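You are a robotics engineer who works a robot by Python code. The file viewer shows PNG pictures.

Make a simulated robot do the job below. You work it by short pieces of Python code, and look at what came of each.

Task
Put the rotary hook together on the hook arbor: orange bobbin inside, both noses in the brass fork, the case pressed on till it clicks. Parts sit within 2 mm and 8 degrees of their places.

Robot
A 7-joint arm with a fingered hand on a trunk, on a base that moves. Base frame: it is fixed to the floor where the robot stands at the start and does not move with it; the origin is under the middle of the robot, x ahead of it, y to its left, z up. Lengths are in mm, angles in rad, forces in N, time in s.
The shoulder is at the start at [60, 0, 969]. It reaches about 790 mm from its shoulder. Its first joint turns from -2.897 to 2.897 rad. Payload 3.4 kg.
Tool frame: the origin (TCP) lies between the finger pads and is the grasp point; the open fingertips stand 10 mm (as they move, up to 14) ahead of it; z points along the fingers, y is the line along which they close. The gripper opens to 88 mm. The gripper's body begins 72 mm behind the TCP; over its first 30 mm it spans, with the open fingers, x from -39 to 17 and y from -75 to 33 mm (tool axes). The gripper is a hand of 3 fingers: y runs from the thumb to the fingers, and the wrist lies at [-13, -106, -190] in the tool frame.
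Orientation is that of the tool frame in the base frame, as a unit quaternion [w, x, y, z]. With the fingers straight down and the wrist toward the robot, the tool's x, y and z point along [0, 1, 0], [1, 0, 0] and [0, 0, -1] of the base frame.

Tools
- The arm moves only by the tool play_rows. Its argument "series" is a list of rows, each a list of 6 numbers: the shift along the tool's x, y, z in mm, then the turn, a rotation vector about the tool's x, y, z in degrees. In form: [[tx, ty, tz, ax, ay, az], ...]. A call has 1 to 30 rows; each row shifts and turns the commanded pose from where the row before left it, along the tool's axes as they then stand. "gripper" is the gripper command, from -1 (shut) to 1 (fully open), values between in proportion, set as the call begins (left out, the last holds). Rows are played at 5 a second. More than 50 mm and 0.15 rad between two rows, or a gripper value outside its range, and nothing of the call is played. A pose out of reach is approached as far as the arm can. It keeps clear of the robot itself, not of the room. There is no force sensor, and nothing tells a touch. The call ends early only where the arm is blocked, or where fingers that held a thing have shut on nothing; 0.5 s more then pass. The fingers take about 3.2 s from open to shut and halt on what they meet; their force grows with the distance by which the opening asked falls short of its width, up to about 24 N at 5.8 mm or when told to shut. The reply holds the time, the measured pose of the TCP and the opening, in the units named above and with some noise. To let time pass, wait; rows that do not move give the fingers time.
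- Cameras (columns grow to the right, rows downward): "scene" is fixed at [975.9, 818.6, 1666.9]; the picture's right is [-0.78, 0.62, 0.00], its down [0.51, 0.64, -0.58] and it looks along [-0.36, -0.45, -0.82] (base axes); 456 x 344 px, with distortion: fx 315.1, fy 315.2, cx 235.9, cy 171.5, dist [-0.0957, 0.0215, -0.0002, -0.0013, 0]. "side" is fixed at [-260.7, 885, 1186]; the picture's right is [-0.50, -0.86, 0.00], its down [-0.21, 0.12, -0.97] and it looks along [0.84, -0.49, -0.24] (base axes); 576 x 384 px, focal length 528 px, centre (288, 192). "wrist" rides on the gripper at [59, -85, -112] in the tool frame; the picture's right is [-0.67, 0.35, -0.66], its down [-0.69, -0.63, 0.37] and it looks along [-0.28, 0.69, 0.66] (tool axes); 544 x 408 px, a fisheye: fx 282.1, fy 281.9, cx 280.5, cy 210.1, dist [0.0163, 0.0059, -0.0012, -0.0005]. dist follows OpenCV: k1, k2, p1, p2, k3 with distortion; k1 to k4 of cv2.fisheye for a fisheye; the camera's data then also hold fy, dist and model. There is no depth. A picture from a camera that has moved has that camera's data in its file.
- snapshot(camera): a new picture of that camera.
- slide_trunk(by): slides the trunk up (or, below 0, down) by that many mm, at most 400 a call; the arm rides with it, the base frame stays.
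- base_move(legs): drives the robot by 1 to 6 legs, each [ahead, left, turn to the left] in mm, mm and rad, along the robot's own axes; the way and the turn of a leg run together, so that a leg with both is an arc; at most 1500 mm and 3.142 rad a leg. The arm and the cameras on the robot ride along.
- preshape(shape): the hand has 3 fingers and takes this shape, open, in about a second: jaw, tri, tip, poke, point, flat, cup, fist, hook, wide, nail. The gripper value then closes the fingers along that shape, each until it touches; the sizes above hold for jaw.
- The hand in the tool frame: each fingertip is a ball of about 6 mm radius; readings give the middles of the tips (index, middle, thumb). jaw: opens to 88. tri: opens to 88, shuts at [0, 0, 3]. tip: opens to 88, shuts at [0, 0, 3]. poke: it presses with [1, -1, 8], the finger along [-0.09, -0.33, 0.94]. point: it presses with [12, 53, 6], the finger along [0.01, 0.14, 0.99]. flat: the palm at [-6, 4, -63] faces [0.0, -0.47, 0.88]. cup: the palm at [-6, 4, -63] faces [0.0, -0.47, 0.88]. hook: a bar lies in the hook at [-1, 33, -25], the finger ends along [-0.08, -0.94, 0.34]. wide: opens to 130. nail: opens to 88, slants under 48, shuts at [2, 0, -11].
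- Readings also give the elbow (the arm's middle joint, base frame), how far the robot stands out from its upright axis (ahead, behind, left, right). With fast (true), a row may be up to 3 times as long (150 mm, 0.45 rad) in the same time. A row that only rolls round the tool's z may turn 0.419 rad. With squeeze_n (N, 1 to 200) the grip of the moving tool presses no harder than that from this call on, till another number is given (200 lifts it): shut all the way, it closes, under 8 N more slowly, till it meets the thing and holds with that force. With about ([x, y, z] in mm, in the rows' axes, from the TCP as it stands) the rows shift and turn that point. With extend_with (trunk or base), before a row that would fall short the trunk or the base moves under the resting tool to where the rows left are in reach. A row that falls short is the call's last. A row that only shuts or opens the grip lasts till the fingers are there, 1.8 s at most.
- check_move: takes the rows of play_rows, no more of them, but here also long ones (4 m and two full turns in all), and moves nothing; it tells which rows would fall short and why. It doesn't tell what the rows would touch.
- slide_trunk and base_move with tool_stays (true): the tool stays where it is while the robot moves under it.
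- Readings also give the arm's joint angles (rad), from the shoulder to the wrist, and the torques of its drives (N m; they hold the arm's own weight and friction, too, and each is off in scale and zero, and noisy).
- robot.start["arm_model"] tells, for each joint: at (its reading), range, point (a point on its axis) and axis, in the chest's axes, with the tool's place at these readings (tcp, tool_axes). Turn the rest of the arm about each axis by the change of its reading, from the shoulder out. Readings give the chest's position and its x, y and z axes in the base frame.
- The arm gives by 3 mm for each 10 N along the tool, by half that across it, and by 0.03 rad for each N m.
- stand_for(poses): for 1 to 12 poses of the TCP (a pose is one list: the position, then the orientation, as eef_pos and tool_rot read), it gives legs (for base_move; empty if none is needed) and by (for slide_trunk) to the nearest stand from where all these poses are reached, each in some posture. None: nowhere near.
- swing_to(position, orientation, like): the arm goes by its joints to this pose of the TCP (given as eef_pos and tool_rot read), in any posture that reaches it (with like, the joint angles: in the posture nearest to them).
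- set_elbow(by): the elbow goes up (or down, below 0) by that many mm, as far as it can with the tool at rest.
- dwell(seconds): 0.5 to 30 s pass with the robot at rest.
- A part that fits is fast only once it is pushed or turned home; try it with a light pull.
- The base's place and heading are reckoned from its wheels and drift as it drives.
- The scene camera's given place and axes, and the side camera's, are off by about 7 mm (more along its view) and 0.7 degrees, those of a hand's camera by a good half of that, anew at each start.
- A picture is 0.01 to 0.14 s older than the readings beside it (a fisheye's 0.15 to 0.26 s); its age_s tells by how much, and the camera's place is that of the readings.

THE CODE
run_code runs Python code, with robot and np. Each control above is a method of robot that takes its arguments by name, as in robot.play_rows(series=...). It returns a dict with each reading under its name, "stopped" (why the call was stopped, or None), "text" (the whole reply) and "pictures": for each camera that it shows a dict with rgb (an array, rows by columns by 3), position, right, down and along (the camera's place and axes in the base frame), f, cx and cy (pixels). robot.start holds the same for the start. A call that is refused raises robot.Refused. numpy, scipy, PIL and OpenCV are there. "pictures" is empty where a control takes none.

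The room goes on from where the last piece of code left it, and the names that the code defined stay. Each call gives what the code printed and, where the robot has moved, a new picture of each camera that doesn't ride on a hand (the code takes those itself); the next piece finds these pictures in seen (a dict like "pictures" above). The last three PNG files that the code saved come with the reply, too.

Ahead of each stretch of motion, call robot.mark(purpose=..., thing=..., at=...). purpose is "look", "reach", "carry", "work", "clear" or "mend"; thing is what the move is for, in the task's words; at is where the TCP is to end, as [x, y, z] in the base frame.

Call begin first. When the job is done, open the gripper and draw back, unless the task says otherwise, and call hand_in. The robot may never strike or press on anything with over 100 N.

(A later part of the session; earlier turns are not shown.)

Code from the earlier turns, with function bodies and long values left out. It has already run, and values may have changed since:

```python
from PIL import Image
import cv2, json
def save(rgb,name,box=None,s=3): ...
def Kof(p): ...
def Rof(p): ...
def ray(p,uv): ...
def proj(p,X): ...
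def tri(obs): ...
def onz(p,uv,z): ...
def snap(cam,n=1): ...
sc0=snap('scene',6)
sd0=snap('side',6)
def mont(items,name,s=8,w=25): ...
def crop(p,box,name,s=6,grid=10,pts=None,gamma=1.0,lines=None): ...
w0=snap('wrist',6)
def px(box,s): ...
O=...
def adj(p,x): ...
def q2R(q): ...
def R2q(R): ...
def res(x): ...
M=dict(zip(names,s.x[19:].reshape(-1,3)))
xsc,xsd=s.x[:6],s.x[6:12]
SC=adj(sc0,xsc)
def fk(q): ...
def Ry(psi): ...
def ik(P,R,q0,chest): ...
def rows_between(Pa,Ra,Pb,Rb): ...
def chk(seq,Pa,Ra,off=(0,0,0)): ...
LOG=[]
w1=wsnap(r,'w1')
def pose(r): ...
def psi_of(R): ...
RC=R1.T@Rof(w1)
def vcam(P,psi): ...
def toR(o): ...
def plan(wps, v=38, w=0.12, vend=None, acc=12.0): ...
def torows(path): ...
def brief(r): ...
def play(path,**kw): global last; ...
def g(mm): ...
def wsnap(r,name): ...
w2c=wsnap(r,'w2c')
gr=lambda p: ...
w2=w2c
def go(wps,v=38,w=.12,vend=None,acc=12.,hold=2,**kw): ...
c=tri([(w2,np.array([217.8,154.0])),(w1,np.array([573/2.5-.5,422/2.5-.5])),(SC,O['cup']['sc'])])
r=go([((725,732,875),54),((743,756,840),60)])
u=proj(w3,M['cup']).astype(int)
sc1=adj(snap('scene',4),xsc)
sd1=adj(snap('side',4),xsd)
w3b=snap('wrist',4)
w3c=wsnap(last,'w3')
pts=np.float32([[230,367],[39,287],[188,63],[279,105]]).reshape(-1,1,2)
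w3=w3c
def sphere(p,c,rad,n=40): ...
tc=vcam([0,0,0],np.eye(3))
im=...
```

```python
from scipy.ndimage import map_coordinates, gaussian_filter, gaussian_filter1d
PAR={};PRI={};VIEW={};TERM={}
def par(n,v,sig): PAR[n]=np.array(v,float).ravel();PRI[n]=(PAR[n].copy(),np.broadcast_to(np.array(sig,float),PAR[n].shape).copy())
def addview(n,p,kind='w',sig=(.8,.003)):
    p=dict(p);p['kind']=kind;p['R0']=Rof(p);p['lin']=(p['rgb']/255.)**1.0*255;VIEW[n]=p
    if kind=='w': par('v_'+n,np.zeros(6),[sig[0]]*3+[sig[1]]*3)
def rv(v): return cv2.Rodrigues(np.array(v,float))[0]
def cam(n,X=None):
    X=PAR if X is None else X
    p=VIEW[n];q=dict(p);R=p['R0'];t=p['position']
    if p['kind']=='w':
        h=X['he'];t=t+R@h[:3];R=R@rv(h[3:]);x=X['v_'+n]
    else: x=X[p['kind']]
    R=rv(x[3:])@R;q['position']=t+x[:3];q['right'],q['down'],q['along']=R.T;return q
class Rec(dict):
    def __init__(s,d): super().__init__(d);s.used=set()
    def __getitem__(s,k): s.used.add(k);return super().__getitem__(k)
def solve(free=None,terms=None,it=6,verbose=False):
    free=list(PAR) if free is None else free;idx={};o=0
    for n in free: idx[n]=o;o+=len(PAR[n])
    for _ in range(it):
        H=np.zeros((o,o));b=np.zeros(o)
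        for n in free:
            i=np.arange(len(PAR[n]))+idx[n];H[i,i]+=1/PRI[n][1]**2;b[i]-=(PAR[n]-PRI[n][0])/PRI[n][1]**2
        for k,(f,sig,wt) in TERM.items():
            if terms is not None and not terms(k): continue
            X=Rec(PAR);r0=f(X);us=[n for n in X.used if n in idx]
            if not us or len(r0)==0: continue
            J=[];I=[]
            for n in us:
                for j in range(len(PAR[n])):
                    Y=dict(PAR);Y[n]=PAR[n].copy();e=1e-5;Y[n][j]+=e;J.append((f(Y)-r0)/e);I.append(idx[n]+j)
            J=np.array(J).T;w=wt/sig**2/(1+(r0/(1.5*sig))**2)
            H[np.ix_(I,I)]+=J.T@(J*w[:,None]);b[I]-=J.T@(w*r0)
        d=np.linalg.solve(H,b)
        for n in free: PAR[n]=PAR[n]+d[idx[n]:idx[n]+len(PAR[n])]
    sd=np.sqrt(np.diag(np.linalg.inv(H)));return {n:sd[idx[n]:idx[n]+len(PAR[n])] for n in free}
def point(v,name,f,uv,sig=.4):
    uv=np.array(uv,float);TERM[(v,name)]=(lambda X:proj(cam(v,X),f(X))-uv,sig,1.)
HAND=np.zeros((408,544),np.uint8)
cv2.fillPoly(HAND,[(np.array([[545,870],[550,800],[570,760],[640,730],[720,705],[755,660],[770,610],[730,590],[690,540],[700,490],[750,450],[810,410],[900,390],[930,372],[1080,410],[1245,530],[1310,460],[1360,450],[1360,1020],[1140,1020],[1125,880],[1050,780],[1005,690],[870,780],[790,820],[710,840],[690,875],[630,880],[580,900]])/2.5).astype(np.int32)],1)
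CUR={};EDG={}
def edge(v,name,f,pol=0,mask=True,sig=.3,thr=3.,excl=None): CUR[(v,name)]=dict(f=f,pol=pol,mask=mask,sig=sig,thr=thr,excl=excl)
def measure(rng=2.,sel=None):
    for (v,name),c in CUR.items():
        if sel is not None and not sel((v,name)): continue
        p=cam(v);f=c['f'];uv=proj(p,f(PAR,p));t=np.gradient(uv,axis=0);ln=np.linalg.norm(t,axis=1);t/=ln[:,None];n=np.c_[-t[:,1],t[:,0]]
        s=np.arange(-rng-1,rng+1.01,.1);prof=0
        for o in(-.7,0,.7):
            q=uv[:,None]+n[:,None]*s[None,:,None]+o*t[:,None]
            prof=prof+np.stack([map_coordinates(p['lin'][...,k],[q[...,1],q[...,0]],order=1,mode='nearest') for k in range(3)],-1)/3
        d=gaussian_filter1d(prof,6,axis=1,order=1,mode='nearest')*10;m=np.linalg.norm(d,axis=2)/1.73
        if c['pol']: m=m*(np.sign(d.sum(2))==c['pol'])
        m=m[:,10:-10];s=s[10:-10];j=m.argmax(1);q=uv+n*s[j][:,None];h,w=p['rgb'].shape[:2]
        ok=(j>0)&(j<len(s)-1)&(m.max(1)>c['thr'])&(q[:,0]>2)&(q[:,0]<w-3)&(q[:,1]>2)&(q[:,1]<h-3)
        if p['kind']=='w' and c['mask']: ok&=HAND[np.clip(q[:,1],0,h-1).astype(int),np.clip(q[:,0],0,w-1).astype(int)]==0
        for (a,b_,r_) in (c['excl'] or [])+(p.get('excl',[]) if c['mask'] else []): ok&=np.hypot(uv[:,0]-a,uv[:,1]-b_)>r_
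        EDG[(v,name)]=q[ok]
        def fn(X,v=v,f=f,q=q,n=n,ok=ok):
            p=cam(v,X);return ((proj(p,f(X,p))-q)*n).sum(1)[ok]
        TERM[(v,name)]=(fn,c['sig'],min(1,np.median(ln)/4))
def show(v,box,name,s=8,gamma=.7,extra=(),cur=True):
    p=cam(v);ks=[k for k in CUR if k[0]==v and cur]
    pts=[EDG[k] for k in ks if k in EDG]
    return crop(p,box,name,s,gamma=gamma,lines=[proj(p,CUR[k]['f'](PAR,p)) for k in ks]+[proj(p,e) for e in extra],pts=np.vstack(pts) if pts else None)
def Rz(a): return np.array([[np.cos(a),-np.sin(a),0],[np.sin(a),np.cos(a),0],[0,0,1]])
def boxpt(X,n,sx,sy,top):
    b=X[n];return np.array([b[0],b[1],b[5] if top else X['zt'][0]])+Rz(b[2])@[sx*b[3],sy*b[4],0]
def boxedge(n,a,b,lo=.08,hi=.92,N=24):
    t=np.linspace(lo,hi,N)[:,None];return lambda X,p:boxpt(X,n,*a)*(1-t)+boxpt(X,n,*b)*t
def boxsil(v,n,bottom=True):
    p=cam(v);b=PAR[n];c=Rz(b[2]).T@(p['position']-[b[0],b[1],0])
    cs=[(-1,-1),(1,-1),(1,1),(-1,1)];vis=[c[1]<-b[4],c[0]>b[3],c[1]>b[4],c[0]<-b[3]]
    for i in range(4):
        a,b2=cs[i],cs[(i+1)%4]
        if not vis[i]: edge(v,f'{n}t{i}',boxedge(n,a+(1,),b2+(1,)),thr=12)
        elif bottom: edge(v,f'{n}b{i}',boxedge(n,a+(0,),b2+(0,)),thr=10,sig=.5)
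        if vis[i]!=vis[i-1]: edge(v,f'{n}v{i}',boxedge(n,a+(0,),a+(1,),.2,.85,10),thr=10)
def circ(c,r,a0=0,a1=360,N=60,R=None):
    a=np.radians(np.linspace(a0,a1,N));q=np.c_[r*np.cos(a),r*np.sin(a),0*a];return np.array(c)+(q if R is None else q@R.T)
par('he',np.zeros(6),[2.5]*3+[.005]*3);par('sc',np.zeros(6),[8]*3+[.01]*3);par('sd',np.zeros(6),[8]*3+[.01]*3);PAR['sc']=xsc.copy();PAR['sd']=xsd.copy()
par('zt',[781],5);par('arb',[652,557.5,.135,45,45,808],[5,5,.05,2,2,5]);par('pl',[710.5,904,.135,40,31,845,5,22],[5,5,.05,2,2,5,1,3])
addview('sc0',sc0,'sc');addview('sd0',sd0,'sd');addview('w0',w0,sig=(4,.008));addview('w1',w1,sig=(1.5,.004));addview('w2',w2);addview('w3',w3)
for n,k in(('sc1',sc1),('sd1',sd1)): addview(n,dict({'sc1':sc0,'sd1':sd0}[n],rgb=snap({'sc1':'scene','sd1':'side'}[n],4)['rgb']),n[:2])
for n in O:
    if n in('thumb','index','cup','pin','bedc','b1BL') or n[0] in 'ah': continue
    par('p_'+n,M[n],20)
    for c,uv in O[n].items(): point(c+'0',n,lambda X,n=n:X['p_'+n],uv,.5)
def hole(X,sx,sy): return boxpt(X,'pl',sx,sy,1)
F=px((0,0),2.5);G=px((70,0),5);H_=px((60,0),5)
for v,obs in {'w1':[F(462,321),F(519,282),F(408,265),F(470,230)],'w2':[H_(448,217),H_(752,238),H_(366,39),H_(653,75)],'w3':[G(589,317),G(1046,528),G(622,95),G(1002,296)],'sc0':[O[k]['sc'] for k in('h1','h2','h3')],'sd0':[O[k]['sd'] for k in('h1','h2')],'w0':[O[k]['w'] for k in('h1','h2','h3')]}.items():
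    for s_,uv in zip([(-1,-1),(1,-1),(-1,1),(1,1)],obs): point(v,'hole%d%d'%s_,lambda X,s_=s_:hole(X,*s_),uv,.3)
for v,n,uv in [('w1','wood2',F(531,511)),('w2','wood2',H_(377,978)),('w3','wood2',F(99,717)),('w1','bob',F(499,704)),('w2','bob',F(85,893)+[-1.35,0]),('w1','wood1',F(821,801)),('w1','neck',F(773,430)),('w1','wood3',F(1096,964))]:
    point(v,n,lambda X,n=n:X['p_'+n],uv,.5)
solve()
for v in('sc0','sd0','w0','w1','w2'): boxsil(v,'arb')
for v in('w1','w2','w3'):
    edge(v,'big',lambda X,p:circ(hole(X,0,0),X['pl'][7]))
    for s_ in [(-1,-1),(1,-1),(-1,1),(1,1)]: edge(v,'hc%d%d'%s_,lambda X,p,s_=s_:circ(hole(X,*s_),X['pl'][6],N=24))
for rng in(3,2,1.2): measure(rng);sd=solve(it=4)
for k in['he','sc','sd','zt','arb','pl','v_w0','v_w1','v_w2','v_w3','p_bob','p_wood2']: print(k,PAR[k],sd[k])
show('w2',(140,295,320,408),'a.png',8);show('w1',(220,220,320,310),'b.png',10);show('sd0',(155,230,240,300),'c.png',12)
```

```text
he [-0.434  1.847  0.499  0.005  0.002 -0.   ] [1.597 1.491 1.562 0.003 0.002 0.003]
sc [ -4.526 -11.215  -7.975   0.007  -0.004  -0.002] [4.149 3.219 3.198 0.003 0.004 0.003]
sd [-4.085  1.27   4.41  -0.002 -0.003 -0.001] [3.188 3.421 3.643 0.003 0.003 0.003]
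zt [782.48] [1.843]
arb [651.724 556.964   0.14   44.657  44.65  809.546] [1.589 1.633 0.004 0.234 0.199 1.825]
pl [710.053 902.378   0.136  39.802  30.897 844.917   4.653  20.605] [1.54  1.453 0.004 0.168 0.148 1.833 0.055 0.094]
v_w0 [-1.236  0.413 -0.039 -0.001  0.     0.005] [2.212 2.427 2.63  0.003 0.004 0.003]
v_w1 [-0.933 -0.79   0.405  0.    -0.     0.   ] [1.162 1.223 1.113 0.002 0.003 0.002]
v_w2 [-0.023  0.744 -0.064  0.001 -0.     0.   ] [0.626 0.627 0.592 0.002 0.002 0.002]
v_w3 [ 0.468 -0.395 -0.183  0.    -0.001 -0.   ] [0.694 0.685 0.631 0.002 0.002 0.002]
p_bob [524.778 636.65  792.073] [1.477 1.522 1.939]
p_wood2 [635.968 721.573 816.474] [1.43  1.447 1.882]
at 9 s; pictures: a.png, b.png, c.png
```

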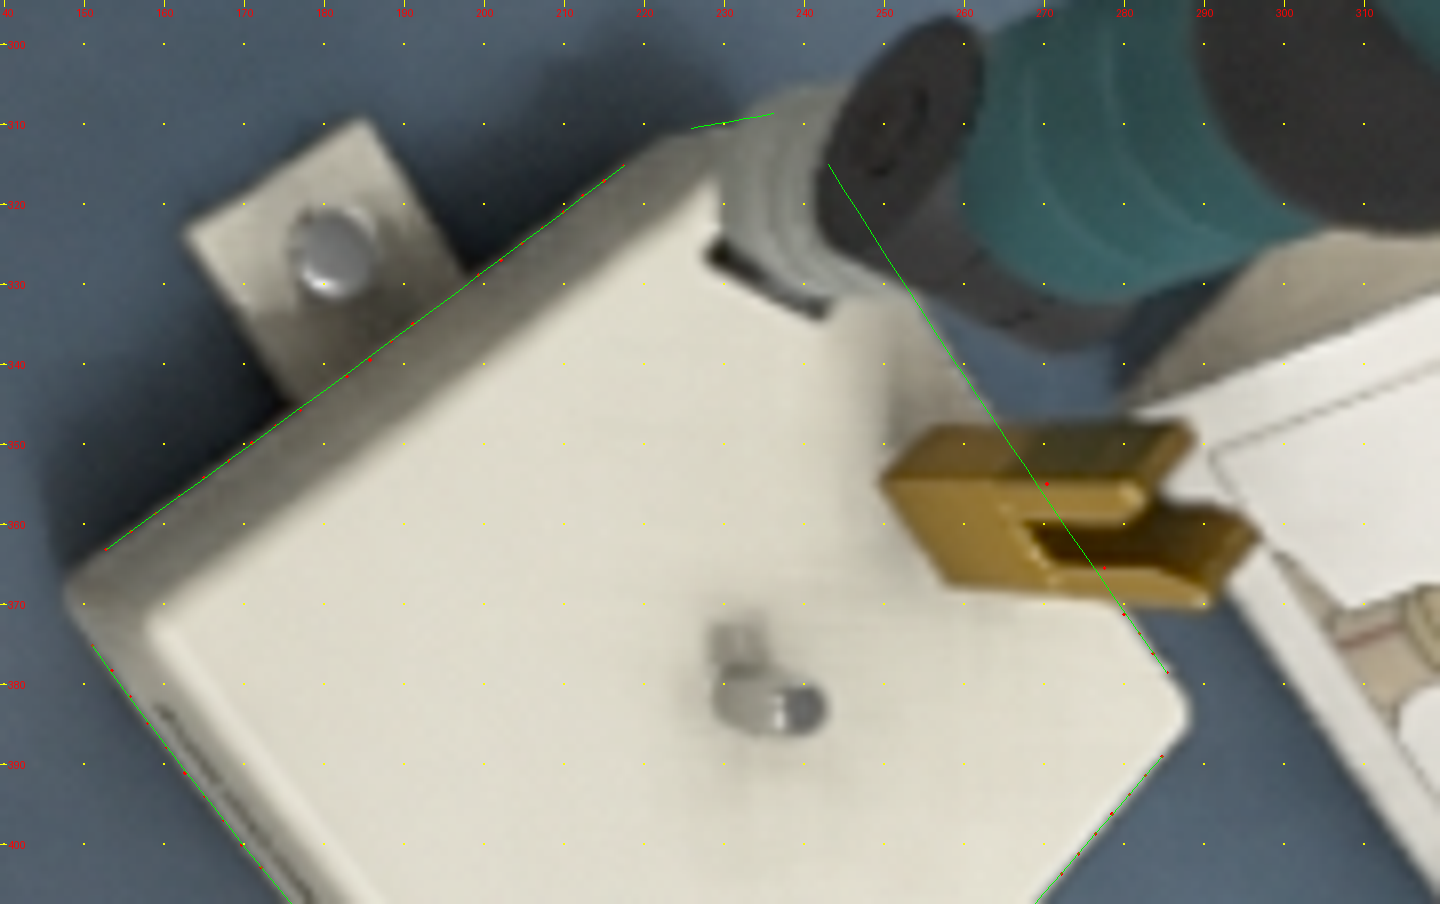

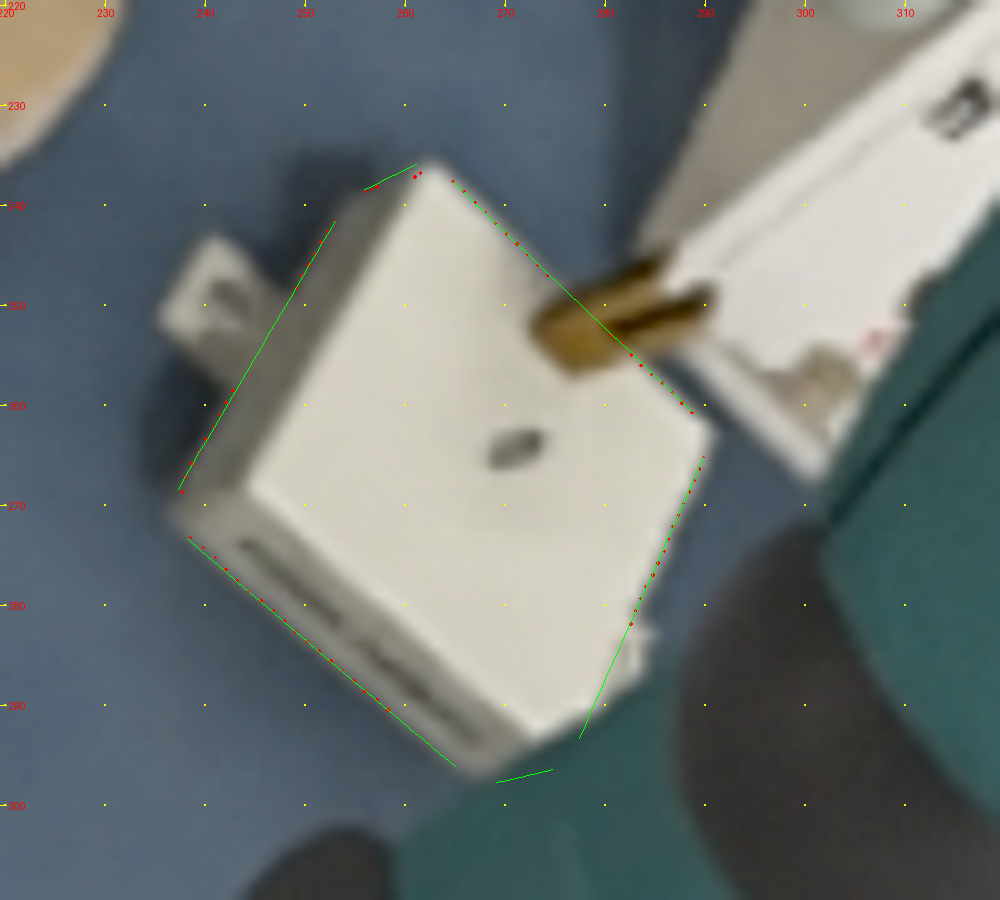

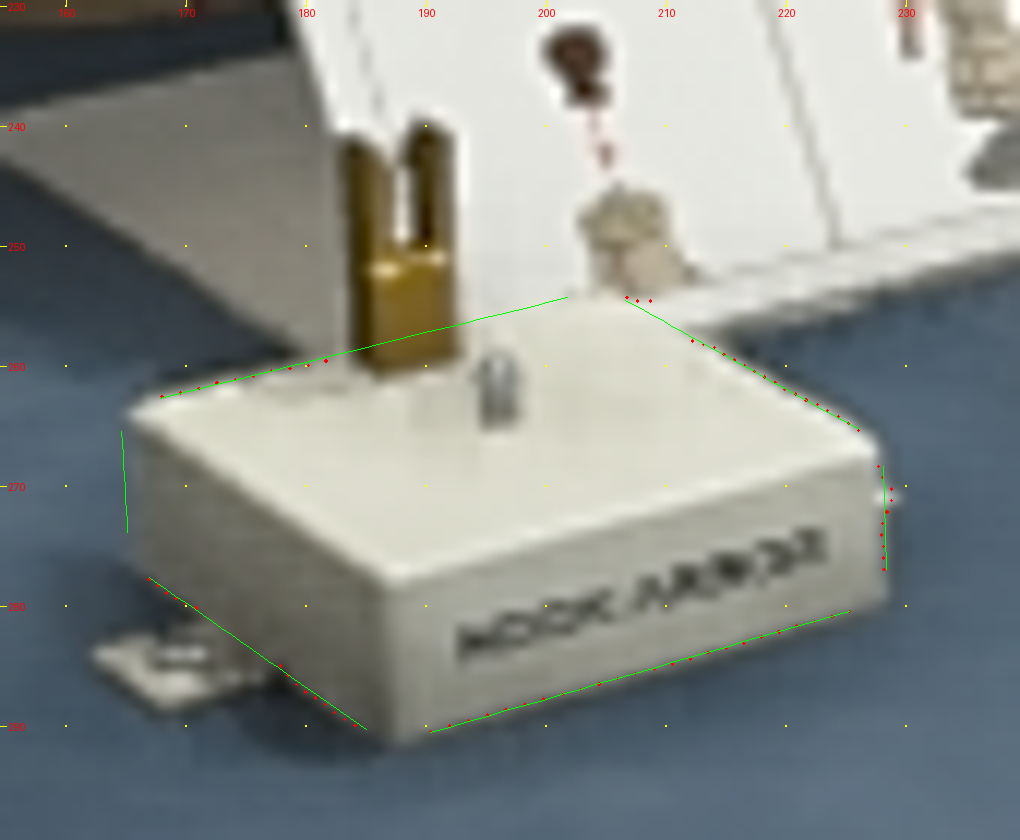

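```python
par('rb',[2.],1.)
def rbedge(a,b,lo=.08,hi=.92,N=24):
    t=np.linspace(lo,hi,N)[:,None]
    def f(X,p):
        B_=X['arb'];rb=X['rb'][0];zt=X['zt'][0];R=Rz(B_[2])
        g_=lambda s:np.array([B_[0],B_[1],B_[5]-rb if s[2] else zt+rb])+R@[s[0]*(B_[3]-rb),s[1]*(B_[3]-rb),0]
        A_,E_=g_(a),g_(b);n=np.cross(E_-A_,A_-p['position']);n/=np.linalg.norm(n)
        n*=np.sign(n@(A_-[B_[0],B_[1],(B_[5]+zt)/2]))
        return A_*(1-t)+E_*t+rb*n
    return f
def arbsil(v):
    p=cam(v);b=PAR['arb'];c=Rz(b[2]).T@(p['position']-[b[0],b[1],0])
    cs=[(-1,-1),(1,-1),(1,1),(-1,1)];vis=[c[1]<-b[3],c[0]>b[3],c[1]>b[3],c[0]<-b[3]]
    for i in range(4):
        a,b2=cs[i],cs[(i+1)%4]
        if not vis[i]: edge(v,f'arbt{i}',rbedge(a+(1,),b2+(1,)),thr=10)
        else: edge(v,f'arbb{i}',rbedge(a+(0,),b2+(0,)),thr=6,sig=.4,excl=[tuple(proj(p,apt(PAR,0,s_*46,-28)))+(13*p['f']/np.linalg.norm(p['position']-apt(PAR,0,0,-28)),) for s_ in(-1,1)])
        if vis[i]!=vis[i-1]: edge(v,f'arbv{i}',rbedge(a+(0,),a+(1,),.15,.85,10),thr=6)
def apt(X,x,y,z): b=X['arb'];return np.array([b[0],b[1],b[5]])+Rz(b[2])@[x,y,z]
def seg(a,b,lo=.12,hi=.88,N=12): t=np.linspace(lo,hi,N)[:,None];return a*(1-t)+b*t
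def cylsil(c0,c1,r,p,s,**k):
    n=np.cross(c1-c0,c0-p['position']);n/=np.linalg.norm(n);return seg(c0+s*r*n,c1+s*r*n,**k)
def azim(p,c): d=p['position']-c;return np.degrees(np.arctan2(d[1],d[0]))
par('pin',[3,9,2.2],[.5,2,.7]);par('fork',[26,35,7.5,42,20],[3,3,2,4,4]);par('pinxy',[0,0],.3)
def pinc(X,z): return apt(X,*X['pinxy'],z)
def pinedges(v):
    az=azim(cam(v),pinc(PAR,0))
    for s_ in(-1,1): edge(v,f'pins{s_}',lambda X,p,s_=s_:cylsil(pinc(X,0),pinc(X,X['pin'][1]-1),X['pin'][0],p,s_,N=6))
    edge(v,'pinb',lambda X,p:circ(pinc(X,0),X['pin'][0],az-80,az+80,10))
    edge(v,'pint',lambda X,p:circ(pinc(X,X['pin'][1]),X['pin'][2],az+110,az+250,10))
def forkedges(v,base=True,lo=.1):
    c=Rz(PAR['arb'][2]).T@(cam(v)['position']-apt(PAR,0,0,0));sy=np.sign(c[1]);ix=0 if c[0]<30 else 1
    fp=lambda X,i,s,z:apt(X,X['fork'][i],s*X['fork'][2],z*X['fork'][3])
    edge(v,'forkv1',lambda X,p:seg(fp(X,ix,-sy,0),fp(X,ix,-sy,1),lo,.9),thr=6);edge(v,'forkv2',lambda X,p:seg(fp(X,1-ix,sy,0),fp(X,1-ix,sy,1),lo,.9),thr=6)
    edge(v,'forkt',lambda X,p:seg(fp(X,0,-sy,1),fp(X,1,-sy,1),.2,.8,5),thr=6)
    if base:
        edge(v,'forkb1',lambda X,p:seg(fp(X,ix,-1,0),fp(X,ix,1,0),.2,.8,6),thr=6);edge(v,'forkb2',lambda X,p:seg(fp(X,0,sy,0),fp(X,1,sy,0),.2,.8,5),thr=6)
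PAR['arb'][5]+=.7;PAR['zt']-=.7
p=cam('w2');Z=px((140,295),8)
for uv in[Z(878,483),Z(946,586),Z(938,425),Z(748,700)]: print(Rz(PAR['arb'][2]).T@(onz(p,uv,PAR['arb'][5])-apt(PAR,0,0,0)))
for v in('sc0','sd0','w0','w1','w2'):
    arbsil(v)
for v in('w1','w2','sd0'): pinedges(v);forkedges(v)
par('cupd',[21,17.5,21,8,11],[3,3,4,3,3]);par('cup0',[744.7,756],5);par('cup1',[744,693],5)
def cupedges(v,n,full=True):
    c=lambda X,dz=0:np.r_[X[n],X['zt'][0]+X['cupd'][2]-dz];az=azim(cam(v),c(PAR))
    edge(v,'cupo',lambda X,p:circ(c(X),X['cupd'][0],*((0,360) if full else (az+80,az+280))),mask=False,thr=2,excl=[(238,331,7)])
    edge(v,'cupi',lambda X,p:circ(c(X),X['cupd'][1]),mask=False,thr=2.5)
    edge(v,'cupb',lambda X,p:circ(c(X,X['cupd'][4]),X['cupd'][0],az-70,az+70,24),mask=False,thr=1.5)
    if v[0]=='w': edge(v,'cupf',lambda X,p:circ(c(X,X['cupd'][3]),X['cupd'][1],az+125,az+235,24),mask=False,thr=3)
cupedges('w2','cup0',False);cupedges('w3','cup1')
for rng in(3,2,1.2): measure(rng);sd=solve(it=3)
for k in['he','zt','arb','rb','pin','pinxy','fork','cupd','cup0','cup1','v_w1','v_w2','v_w3']: print(k,PAR[k],sd[k])
show('w2',(200,325,320,408),'a.png',10);show('w3',(180,318,280,408),'b.png',10,.55);show('w2',(190,125,250,190),'c.png',12,.55)
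```

```text
[27.698  6.72   0.   ]
[27.32  -7.829  0.   ]
[37.91   6.728  0.   ]
[ 0.751 -1.005  0.   ]
he [-0.508  1.821  0.666  0.005  0.002 -0.001] [1.55  1.407 1.528 0.003 0.002 0.003]
zt [781.798] [1.842]
arb [652.019 556.983   0.139  45.057  45.    810.83 ] [1.488 1.506 0.004 0.229 2.    1.813]
rb [2.63] [0.621]
pin [ 3.591 10.819  2.739] [0.129 0.716 0.389]
pinxy [0.176 0.007] [0.187 0.182]
fork [26.834 36.543  7.82  40.594 20.   ] [0.244 0.542 0.228 0.443 4.   ]
cupd [21.733 18.302 23.461  7.96  10.809] [0.243 0.202 1.944 0.158 0.205]
cup0 [742.351 753.731] [1.978 1.596]
cup1 [744.149 693.176] [1.656 1.429]
v_w1 [-0.951 -0.89   0.406  0.    -0.     0.001] [1.147 1.209 1.1   0.002 0.002 0.002]
v_w2 [-0.013  0.807  0.006  0.001 -0.     0.   ] [0.617 0.618 0.584 0.002 0.002 0.002]
v_w3 [ 0.512 -0.432 -0.285  0.001 -0.001 -0.   ] [0.682 0.674 0.621 0.002 0.002 0.002]
at 9 s; pictures: a.png, b.png, c.png
```

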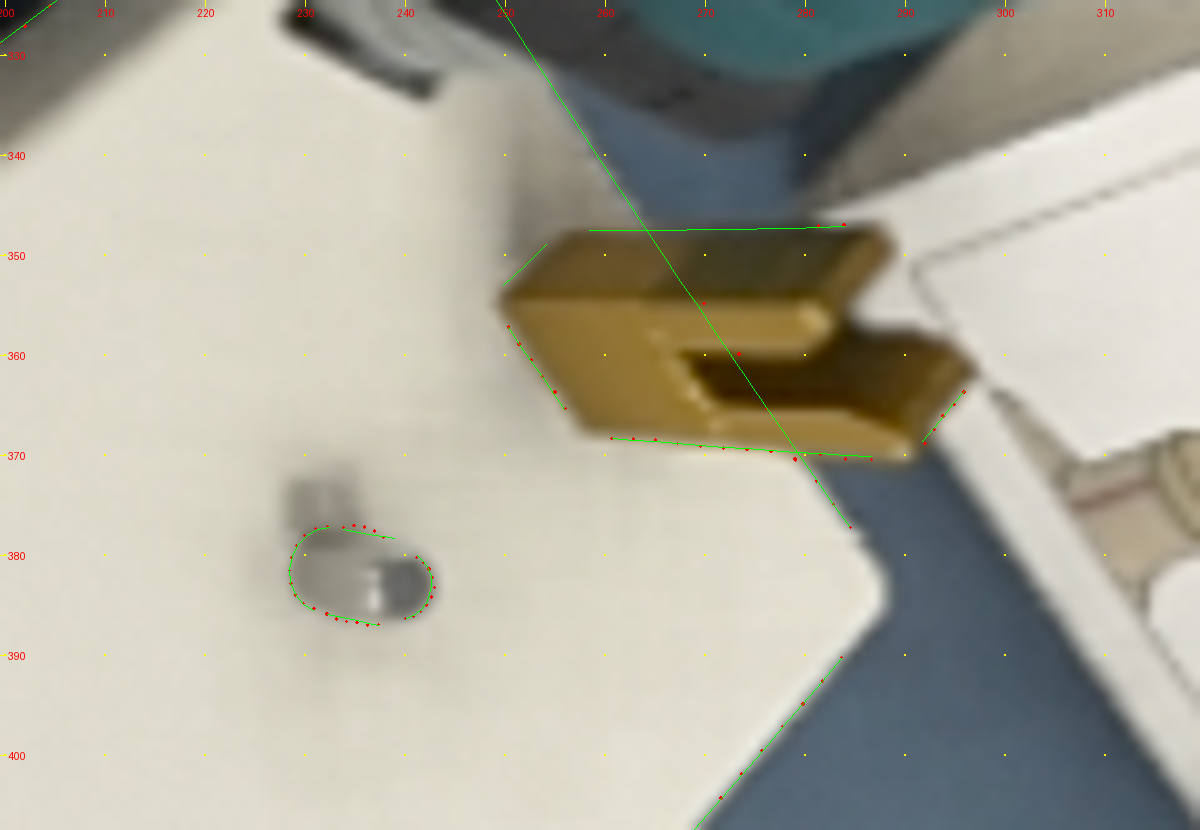

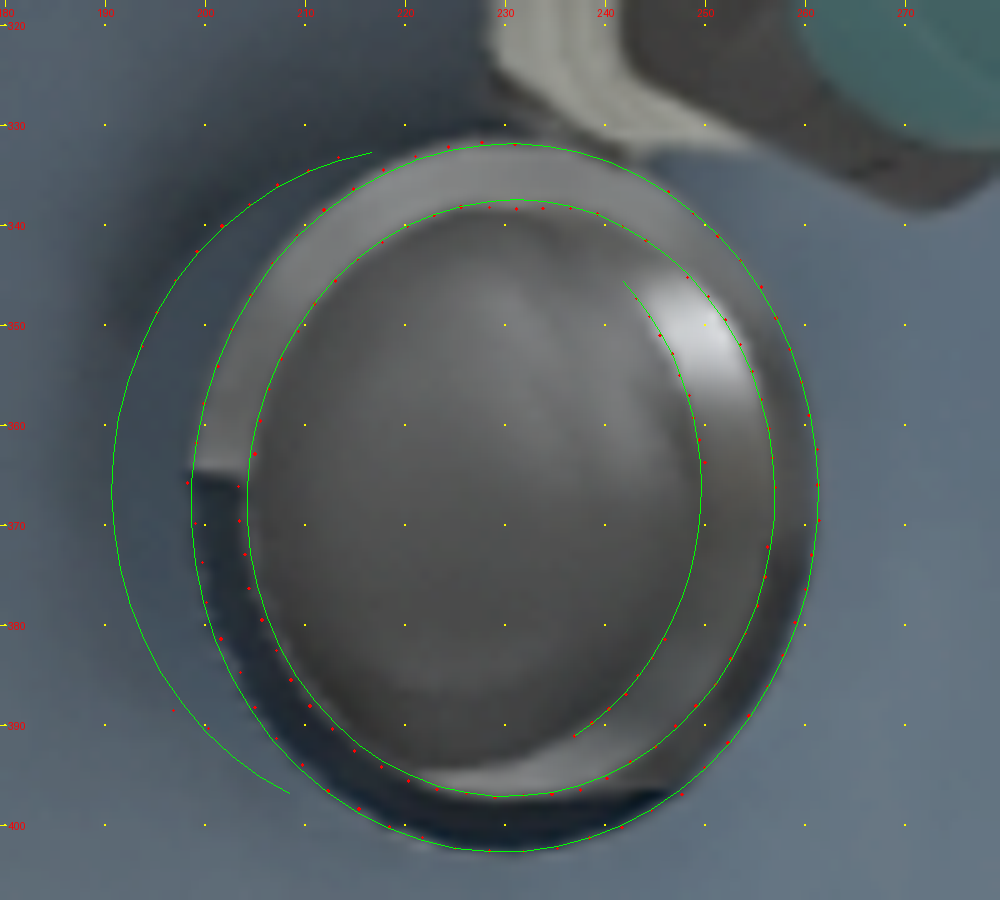

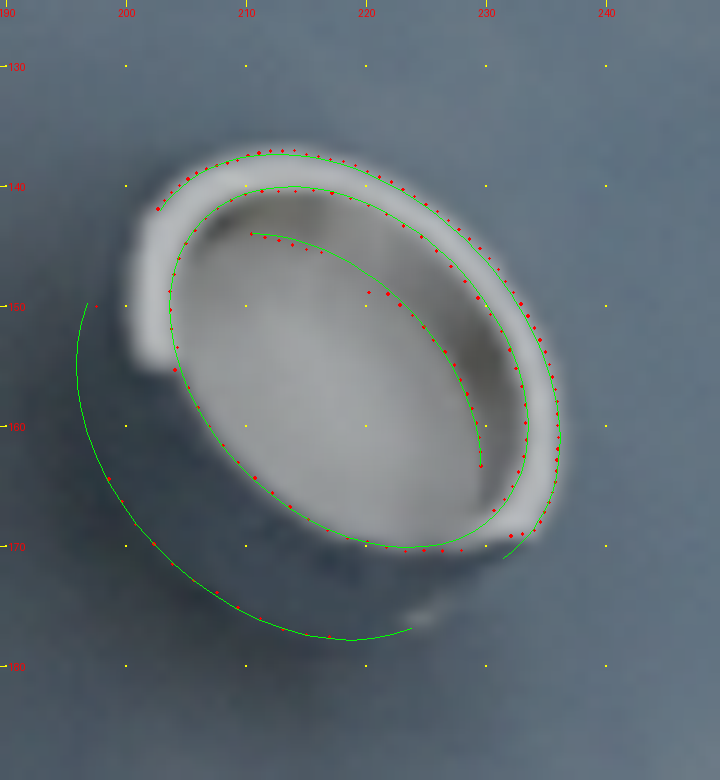

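```python
p=cam('w3');c=np.r_[PAR['cup1'],805]
for uv in[(198.5,364.5),(246,396.5)]:
    d=onz(p,uv,805)-c;print(np.degrees(np.arctan2(d[1],d[0])))
def cupedges(v,c,dark=(140,275),R=None,excl=None,mask=False):
    az=azim(cam(v),c(PAR,0));a0,a1=dark[1]-360,dark[0];k=dict(mask=mask,excl=excl);RR=(lambda X:None) if R is None else R
    edge(v,'cupo',lambda X,p:circ(c(X,0),X['cupd'][0],a0,a1,R=RR(X)),thr=2,**k)
    if v[0]=='w' and v!='w1':
        edge(v,'cupi',lambda X,p:circ(c(X,0),X['cupd'][1],a0,a1,R=RR(X)),thr=2.5,**k)
        edge(v,'cupf',lambda X,p:circ(c(X,X['cupd'][3]),X['cupd'][1],az+125,az+235,24,R=RR(X)),thr=3,**k)
        edge(v,'cupdo',lambda X,p:circ(c(X,-X['cupk'][2]),X['cupk'][0],dark[0]+20,dark[1]-20,24,R=RR(X)),thr=3,**k)
        edge(v,'cupdi',lambda X,p:circ(c(X,-X['cupk'][2]),X['cupk'][1],dark[0]+20,dark[1]-40,24,R=RR(X)),thr=3,**k)
    edge(v,'cupb',lambda X,p:circ(c(X,X['cupd'][4]),X['cupd'][0],az-70,az+70,24,R=RR(X)),thr=1.5,sig=.6,**k)
par('cupk',[22,18.3,.7],[1,1,.7])
cc=lambda n:(lambda X,dz:np.r_[X[n],X['zt'][0]+X['cupd'][2]-dz])
PAR['cupd'][2]=20;PAR['cup0'][:]=[745,756];PAR['cup1'][:]=[746,693]
for v in('w1','w2','sd0'): cupedges(v,cc('cup0'))
for v in('w3','sd1'): cupedges(v,cc('cup1'),excl=[(238,331,7)])
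for v,n in(('sd0','cup0'),('sd1','cup1')):
    CUR.pop((v,'cupb'))
    for s_ in(-1,1): edge(v,f'cups{s_}',lambda X,p,s_=s_,n=n:cylsil(cc(n)(X,0),cc(n)(X,8),X['cupd'][0],p,s_,N=5),thr=2)
for rng in(2.5,1.5,1.2): measure(rng,lambda k:k[1][:3]=='cup');sd=solve(it=3)
for k in['he','zt','arb','cupd','cupk','cup0','cup1','v_w3']: print(k,PAR[k],sd[k])
show('sd1',(95,245,145,285),'a.png',16,.55);show('w3',(180,318,280,408),'b.png',10,.55);show('sd0',(55,255,105,295),'c.png',16,.55)
```

```text
175.0832780835092
-62.983820564683064
he [-0.518  1.856  0.556  0.005  0.002 -0.   ] [1.542 1.401 1.522 0.003 0.002 0.003]
zt [781.711] [1.838]
arb [651.794 557.06    0.138  45.059  45.    810.8  ] [1.475 1.503 0.004 0.225 2.    1.804]
cupd [21.987 18.397 22.243  7.901 10.666] [0.109 0.097 0.751 0.143 0.332]
cupk [21.83  18.919  0.448] [0.141 0.15  0.228]
cup0 [743.345 754.51 ] [1.435 1.38 ]
cup1 [744.713 693.104] [1.458 1.423]
v_w3 [ 0.523 -0.425 -0.247  0.001 -0.     0.   ] [0.681 0.674 0.615 0.002 0.002 0.002]
at 9 s; pictures: a.png, b.png, c.png
```

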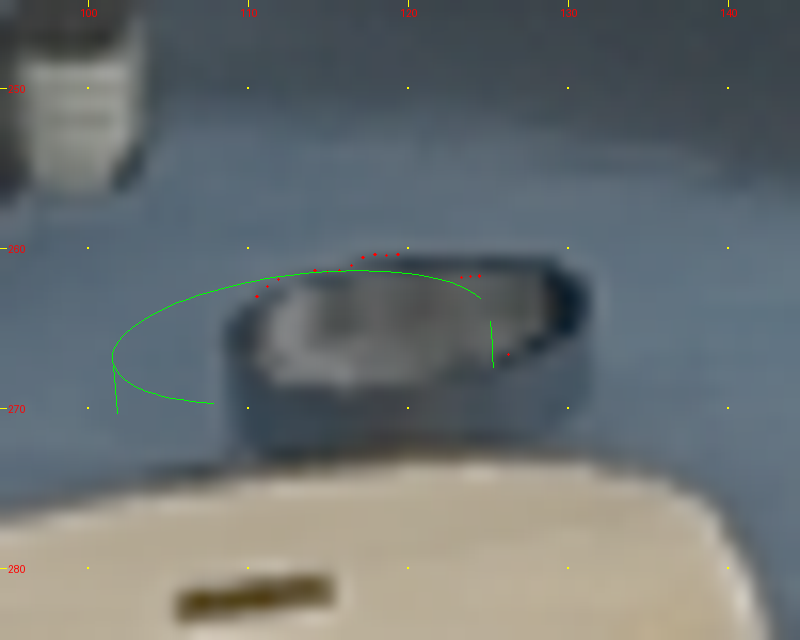

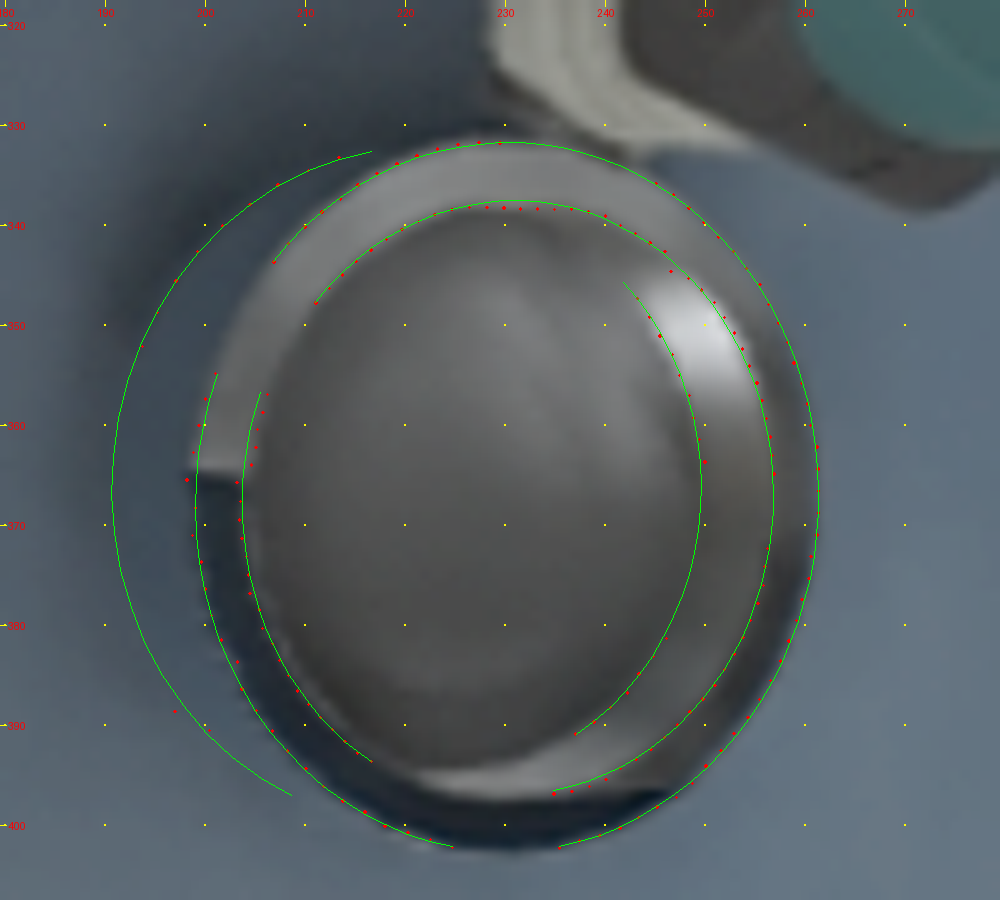

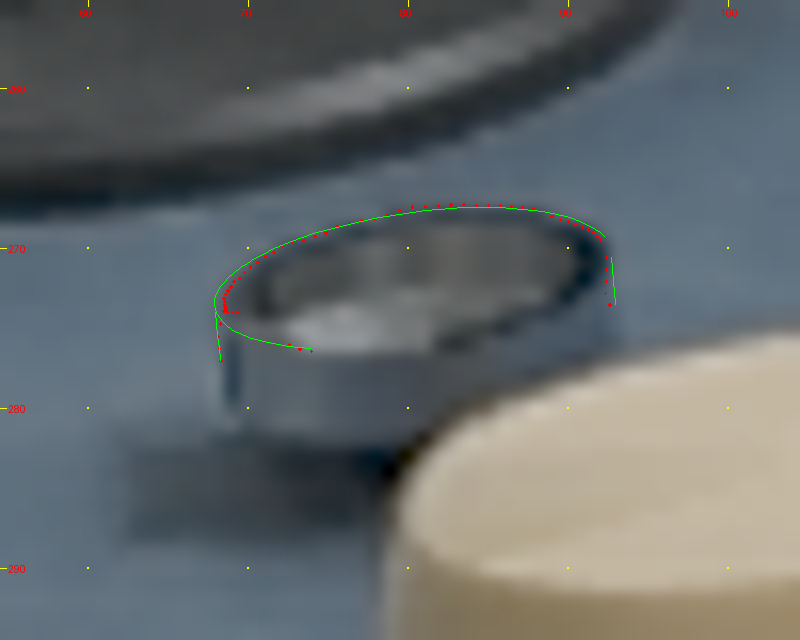

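```python
r=robot.dwell(seconds=1.5);last=r;brief(r)
def take(r,name,fixed=True):
    p=wsnap(r,name);p['rgb']=snap('wrist',4)['rgb'];addview(name,p)
    if fixed:
        addview('sd'+name,snap('side',4),'sd');addview('sc'+name,snap('scene',4),'sc')
    return p
w4=take(r,'w4');save(w4['rgb'],'a.png',None,2.5)
crop(VIEW['sdw4'],(40,230,240,320),'b.png',7,gamma=.6);crop(VIEW['scw4'],(220,190,350,330),'c.png',6)
```

```text
t 10.5 stopped None P [745.1 754.  842.8] err [ 2.1 -2.   2.8] rot err deg [-0.06 -0.22 -0.02] psi 60.0
  open 65.5 [[5.1, 38.2, 3.7], [-8.6, 38.2, 3.8], [-0.5, -39.7, 2.8]] q [-0.707, 0.935, 0.087, 0.949, 0.051, 0.618, -0.201] tau [1.02, -13.65, 1.26, -5.35, 0.1, -0.45, 0.16] elbow [516.8, 409.3, 1096.1] chest [306.6, 229.0, 968.8]
w4 cam in cmd tool [  56.231  -88.006 -116.4  ] [-0.13  -0.122 -0.029]
at 10 s; pictures: scene, side, a.png, b.png, c.png
```

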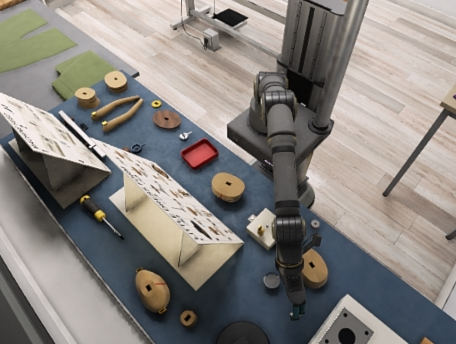

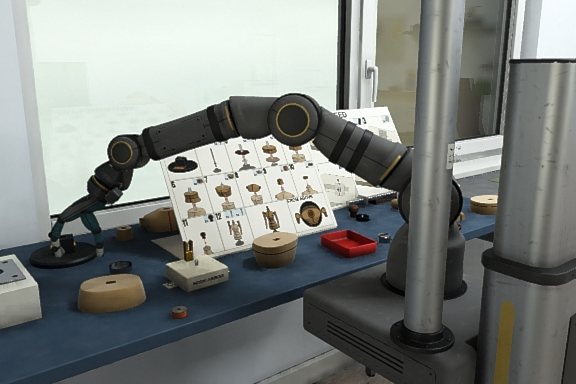

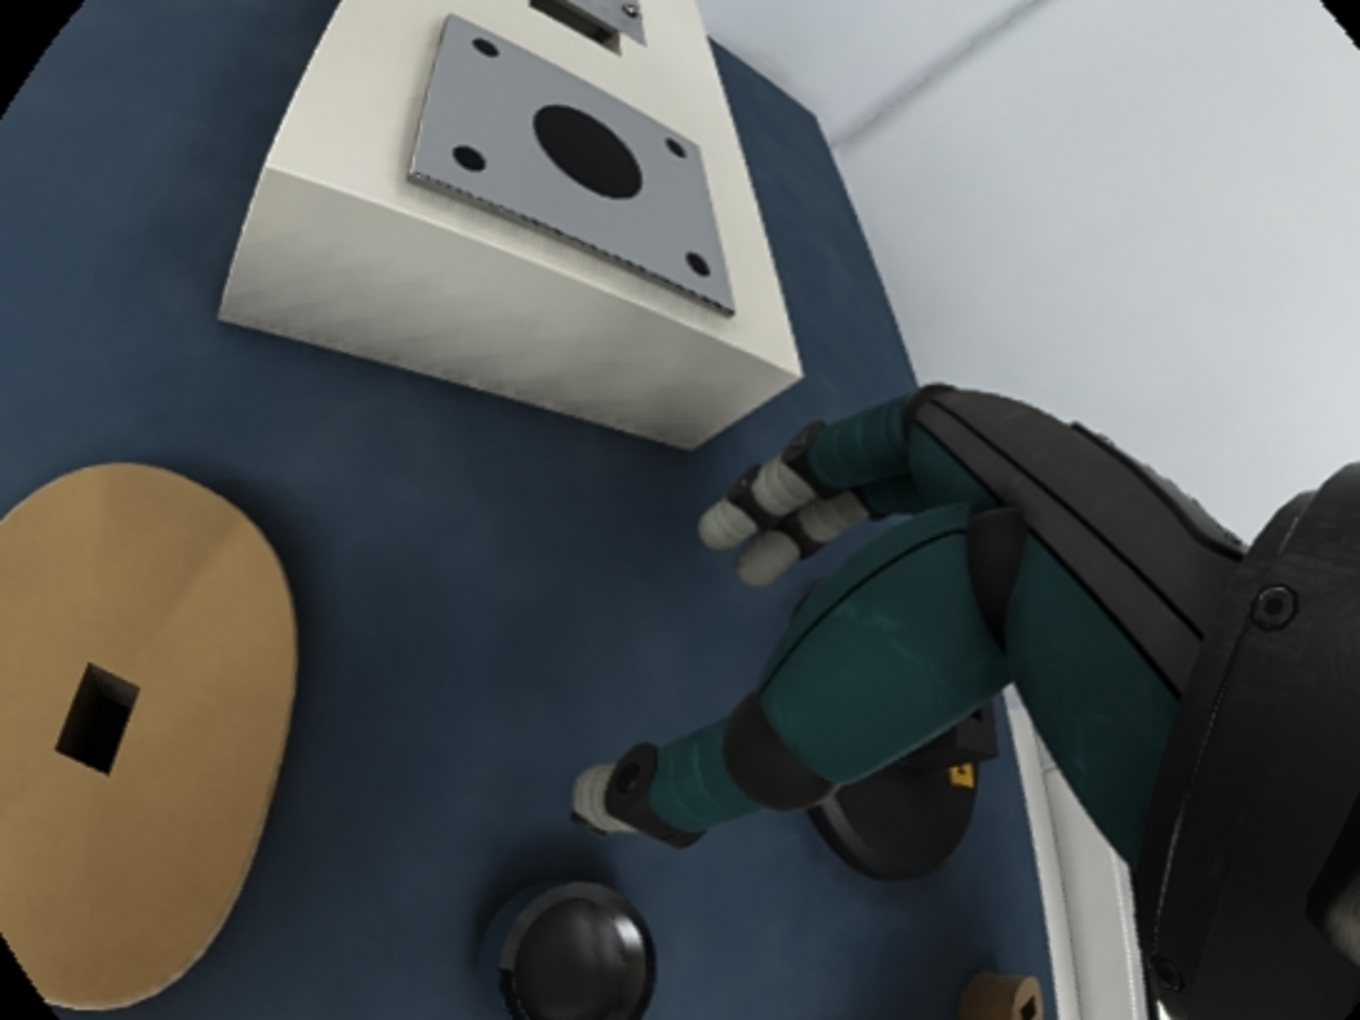

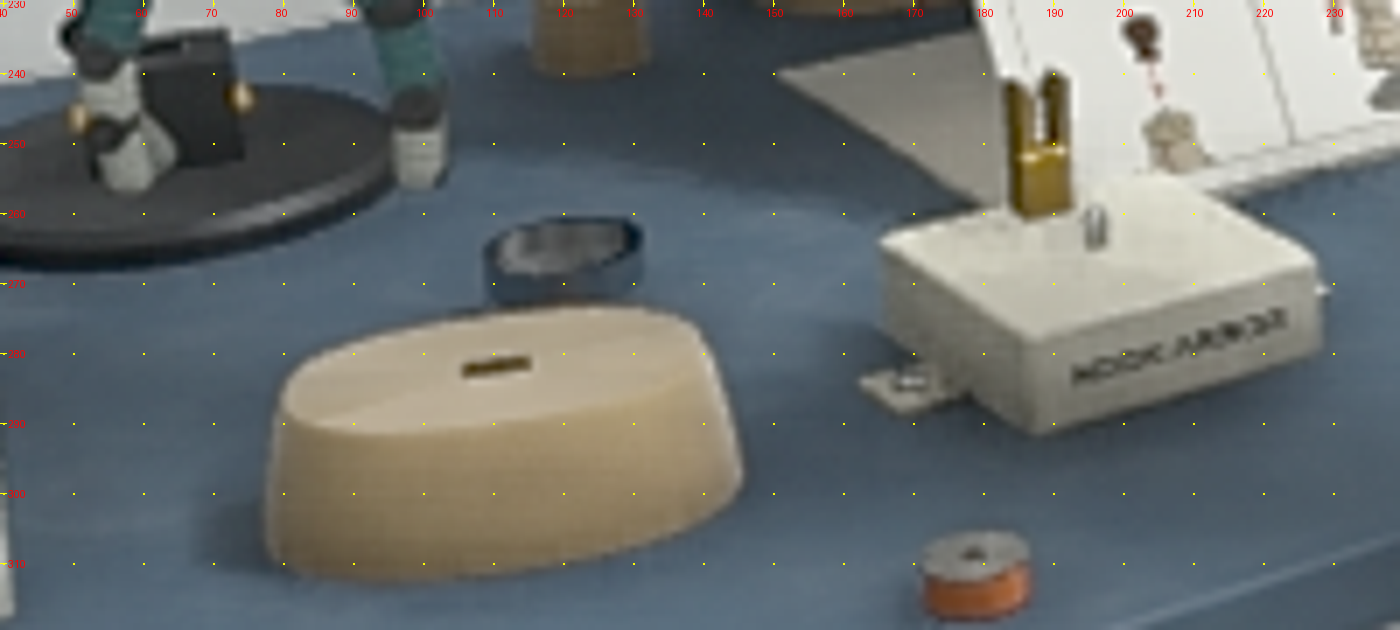

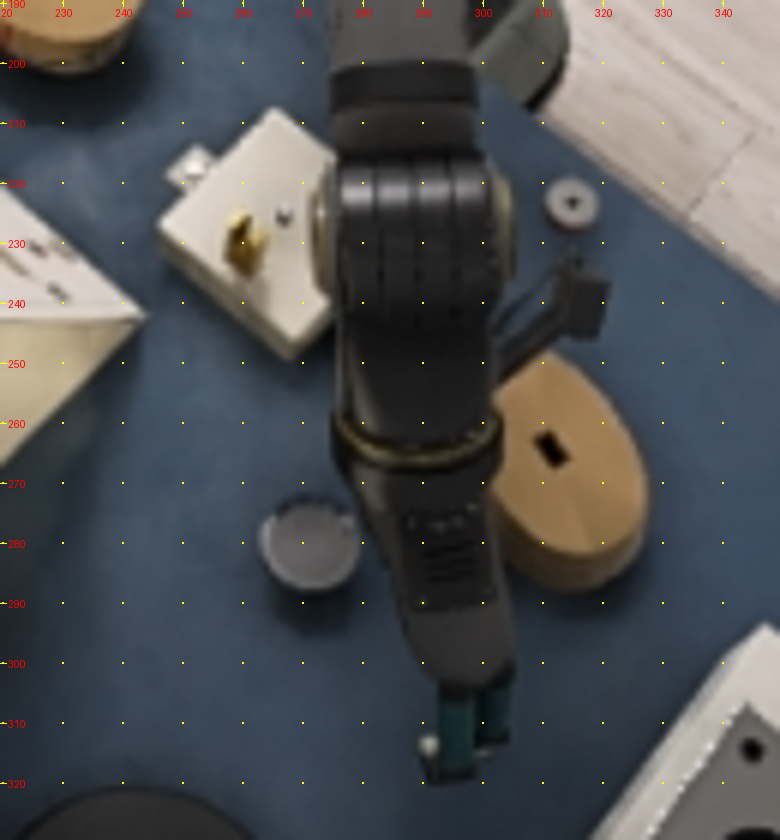

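```python
def drop(sel):
    for d in(CUR,TERM,EDG):
        for k in[k for k in d if sel(k)]: d.pop(k)
def plate(v):
    edge(v,'big',lambda X,p:circ(hole(X,0,0),X['pl'][7]))
    for s_ in [(-1,-1),(1,-1),(-1,1),(1,1)]: edge(v,'hc%d%d'%s_,lambda X,p,s_=s_:circ(hole(X,*s_),X['pl'][6],N=24))
drop(lambda k:k[0]=='sd1');par('cup2',[745,680],5);PAR['v_w4']=PAR['v_w3'].copy();plate('w4')
DK=(170,302)
for v in('w1','w2'): cupedges(v,cc('cup0'),DK)
cupedges('w3',cc('cup1'),DK,excl=[(238,331,7)]);cupedges('w4',cc('cup2'),DK);cupedges('sdw4',cc('cup2'),(80,280));CUR.pop(('sdw4','cupb'))
for s_ in(-1,1): edge('sdw4',f'cups{s_}',lambda X,p,s_=s_:cylsil(cc('cup2')(X,0),cc('cup2')(X,8),X['cupd'][0],p,s_,N=5),thr=2)
for rng in(2.5,1.5,1.2): measure(rng,lambda k:k[1][:3]=='cup' or k[0]=='w4');sd=solve(it=3)
for k in['he','zt','cupd','cupk','cup2','v_w4']: print(k,PAR[k],sd[k])
TC=np.array([58.8,-85.3,-112.6])
def tool(v,X=None):
    X=PAR if X is None else X;p=VIEW[v];x=X['v_'+v];R=rv(x[3:])@p['R0']@RC.T;return p['position']+x[:3]-R@TC,R
def offs(v): return tool(v)[0]-VIEW[v]['cmd'][0]
print(offs('w4'))
tgt=cc('cup2')(PAR,0)-Ry(60)@[-1.5,-.5,0];print(tgt)
robot.mark(purpose='reach',thing='rotary hook',at=[float(v) for v in tgt])
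r=go([(tgt-offs('w4')+[0,8,28],60),(tgt-offs('w4')+[0,0,17],60)],v=25)
w5=take(r,'w5');plate('w5');cupedges('w5',cc('cup2'),DK,mask=True)
for rng in(3,1.5,1.2): measure(rng,lambda k:k[0]=='w5');sd=solve(it=3)
for k in['he','zt','cupd','cupk','cup2','v_w5']: print(k,PAR[k],sd[k])
P,R=tool('w5');print(offs('w5'),R.T@(cc('cup2')(PAR,0)-P))
show('w5',(190,190,330,340),'a.png',7,.55)
```

```text
he [-0.57   2.115  0.5    0.005  0.002  0.   ] [1.484 1.321 1.467 0.002 0.002 0.003]
zt [781.777] [1.822]
cupd [21.915 18.342 22.155  7.927 10.957] [0.097 0.085 0.7   0.122 0.229]
cupk [21.881 19.032  0.49 ] [0.117 0.121 0.17 ]
cup2 [744.899 680.331] [1.374 1.342]
v_w4 [ 0.199 -0.137 -0.202  0.001 -0.001 -0.001] [0.572 0.551 0.51  0.002 0.002 0.002]
[ 1.442 -4.062  3.79 ]
[743.85  681.514 803.932]
t 11.9 stopped None P [744.9 686.4 817.8] err [2.5 0.8 0.7] rot err deg [ 0.05 -0.25 -0.02] psi 60.0
  open 65.5 [[5.1, 38.2, 3.7], [-8.6, 38.2, 3.8], [-0.5, -39.7, 2.8]] q [-0.541, 0.745, 0.18, 1.372, 0.099, 0.403, -0.351] tau [0.73, -11.9, 1.28, -5.16, 0.07, -0.4, 0.21] elbow [520.4, 367.0, 1135.6] chest [306.6, 228.9, 968.8]
w5 cam in cmd tool [  56.85   -83.948 -114.458] [-0.069 -0.114  0.069]
he [-0.662  1.947  0.247  0.006  0.003 -0.   ] [1.465 1.304 1.455 0.002 0.002 0.002]
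zt [781.575] [1.814]
cupd [21.902 18.325 22.15   8.036 11.019] [0.092 0.08  0.69  0.094 0.203]
cupk [21.966 18.833  0.25 ] [0.114 0.115 0.151]
cup2 [745.033 680.767] [1.297 1.291]
v_w5 [-0.806 -0.55   1.12   0.001 -0.002 -0.001] [0.511 0.5   0.498 0.002 0.002 0.002]
[ 1.955 -0.336  3.316] [-2.764 -3.569 16.735]
at 12 s; pictures: scene, side, a.png
```

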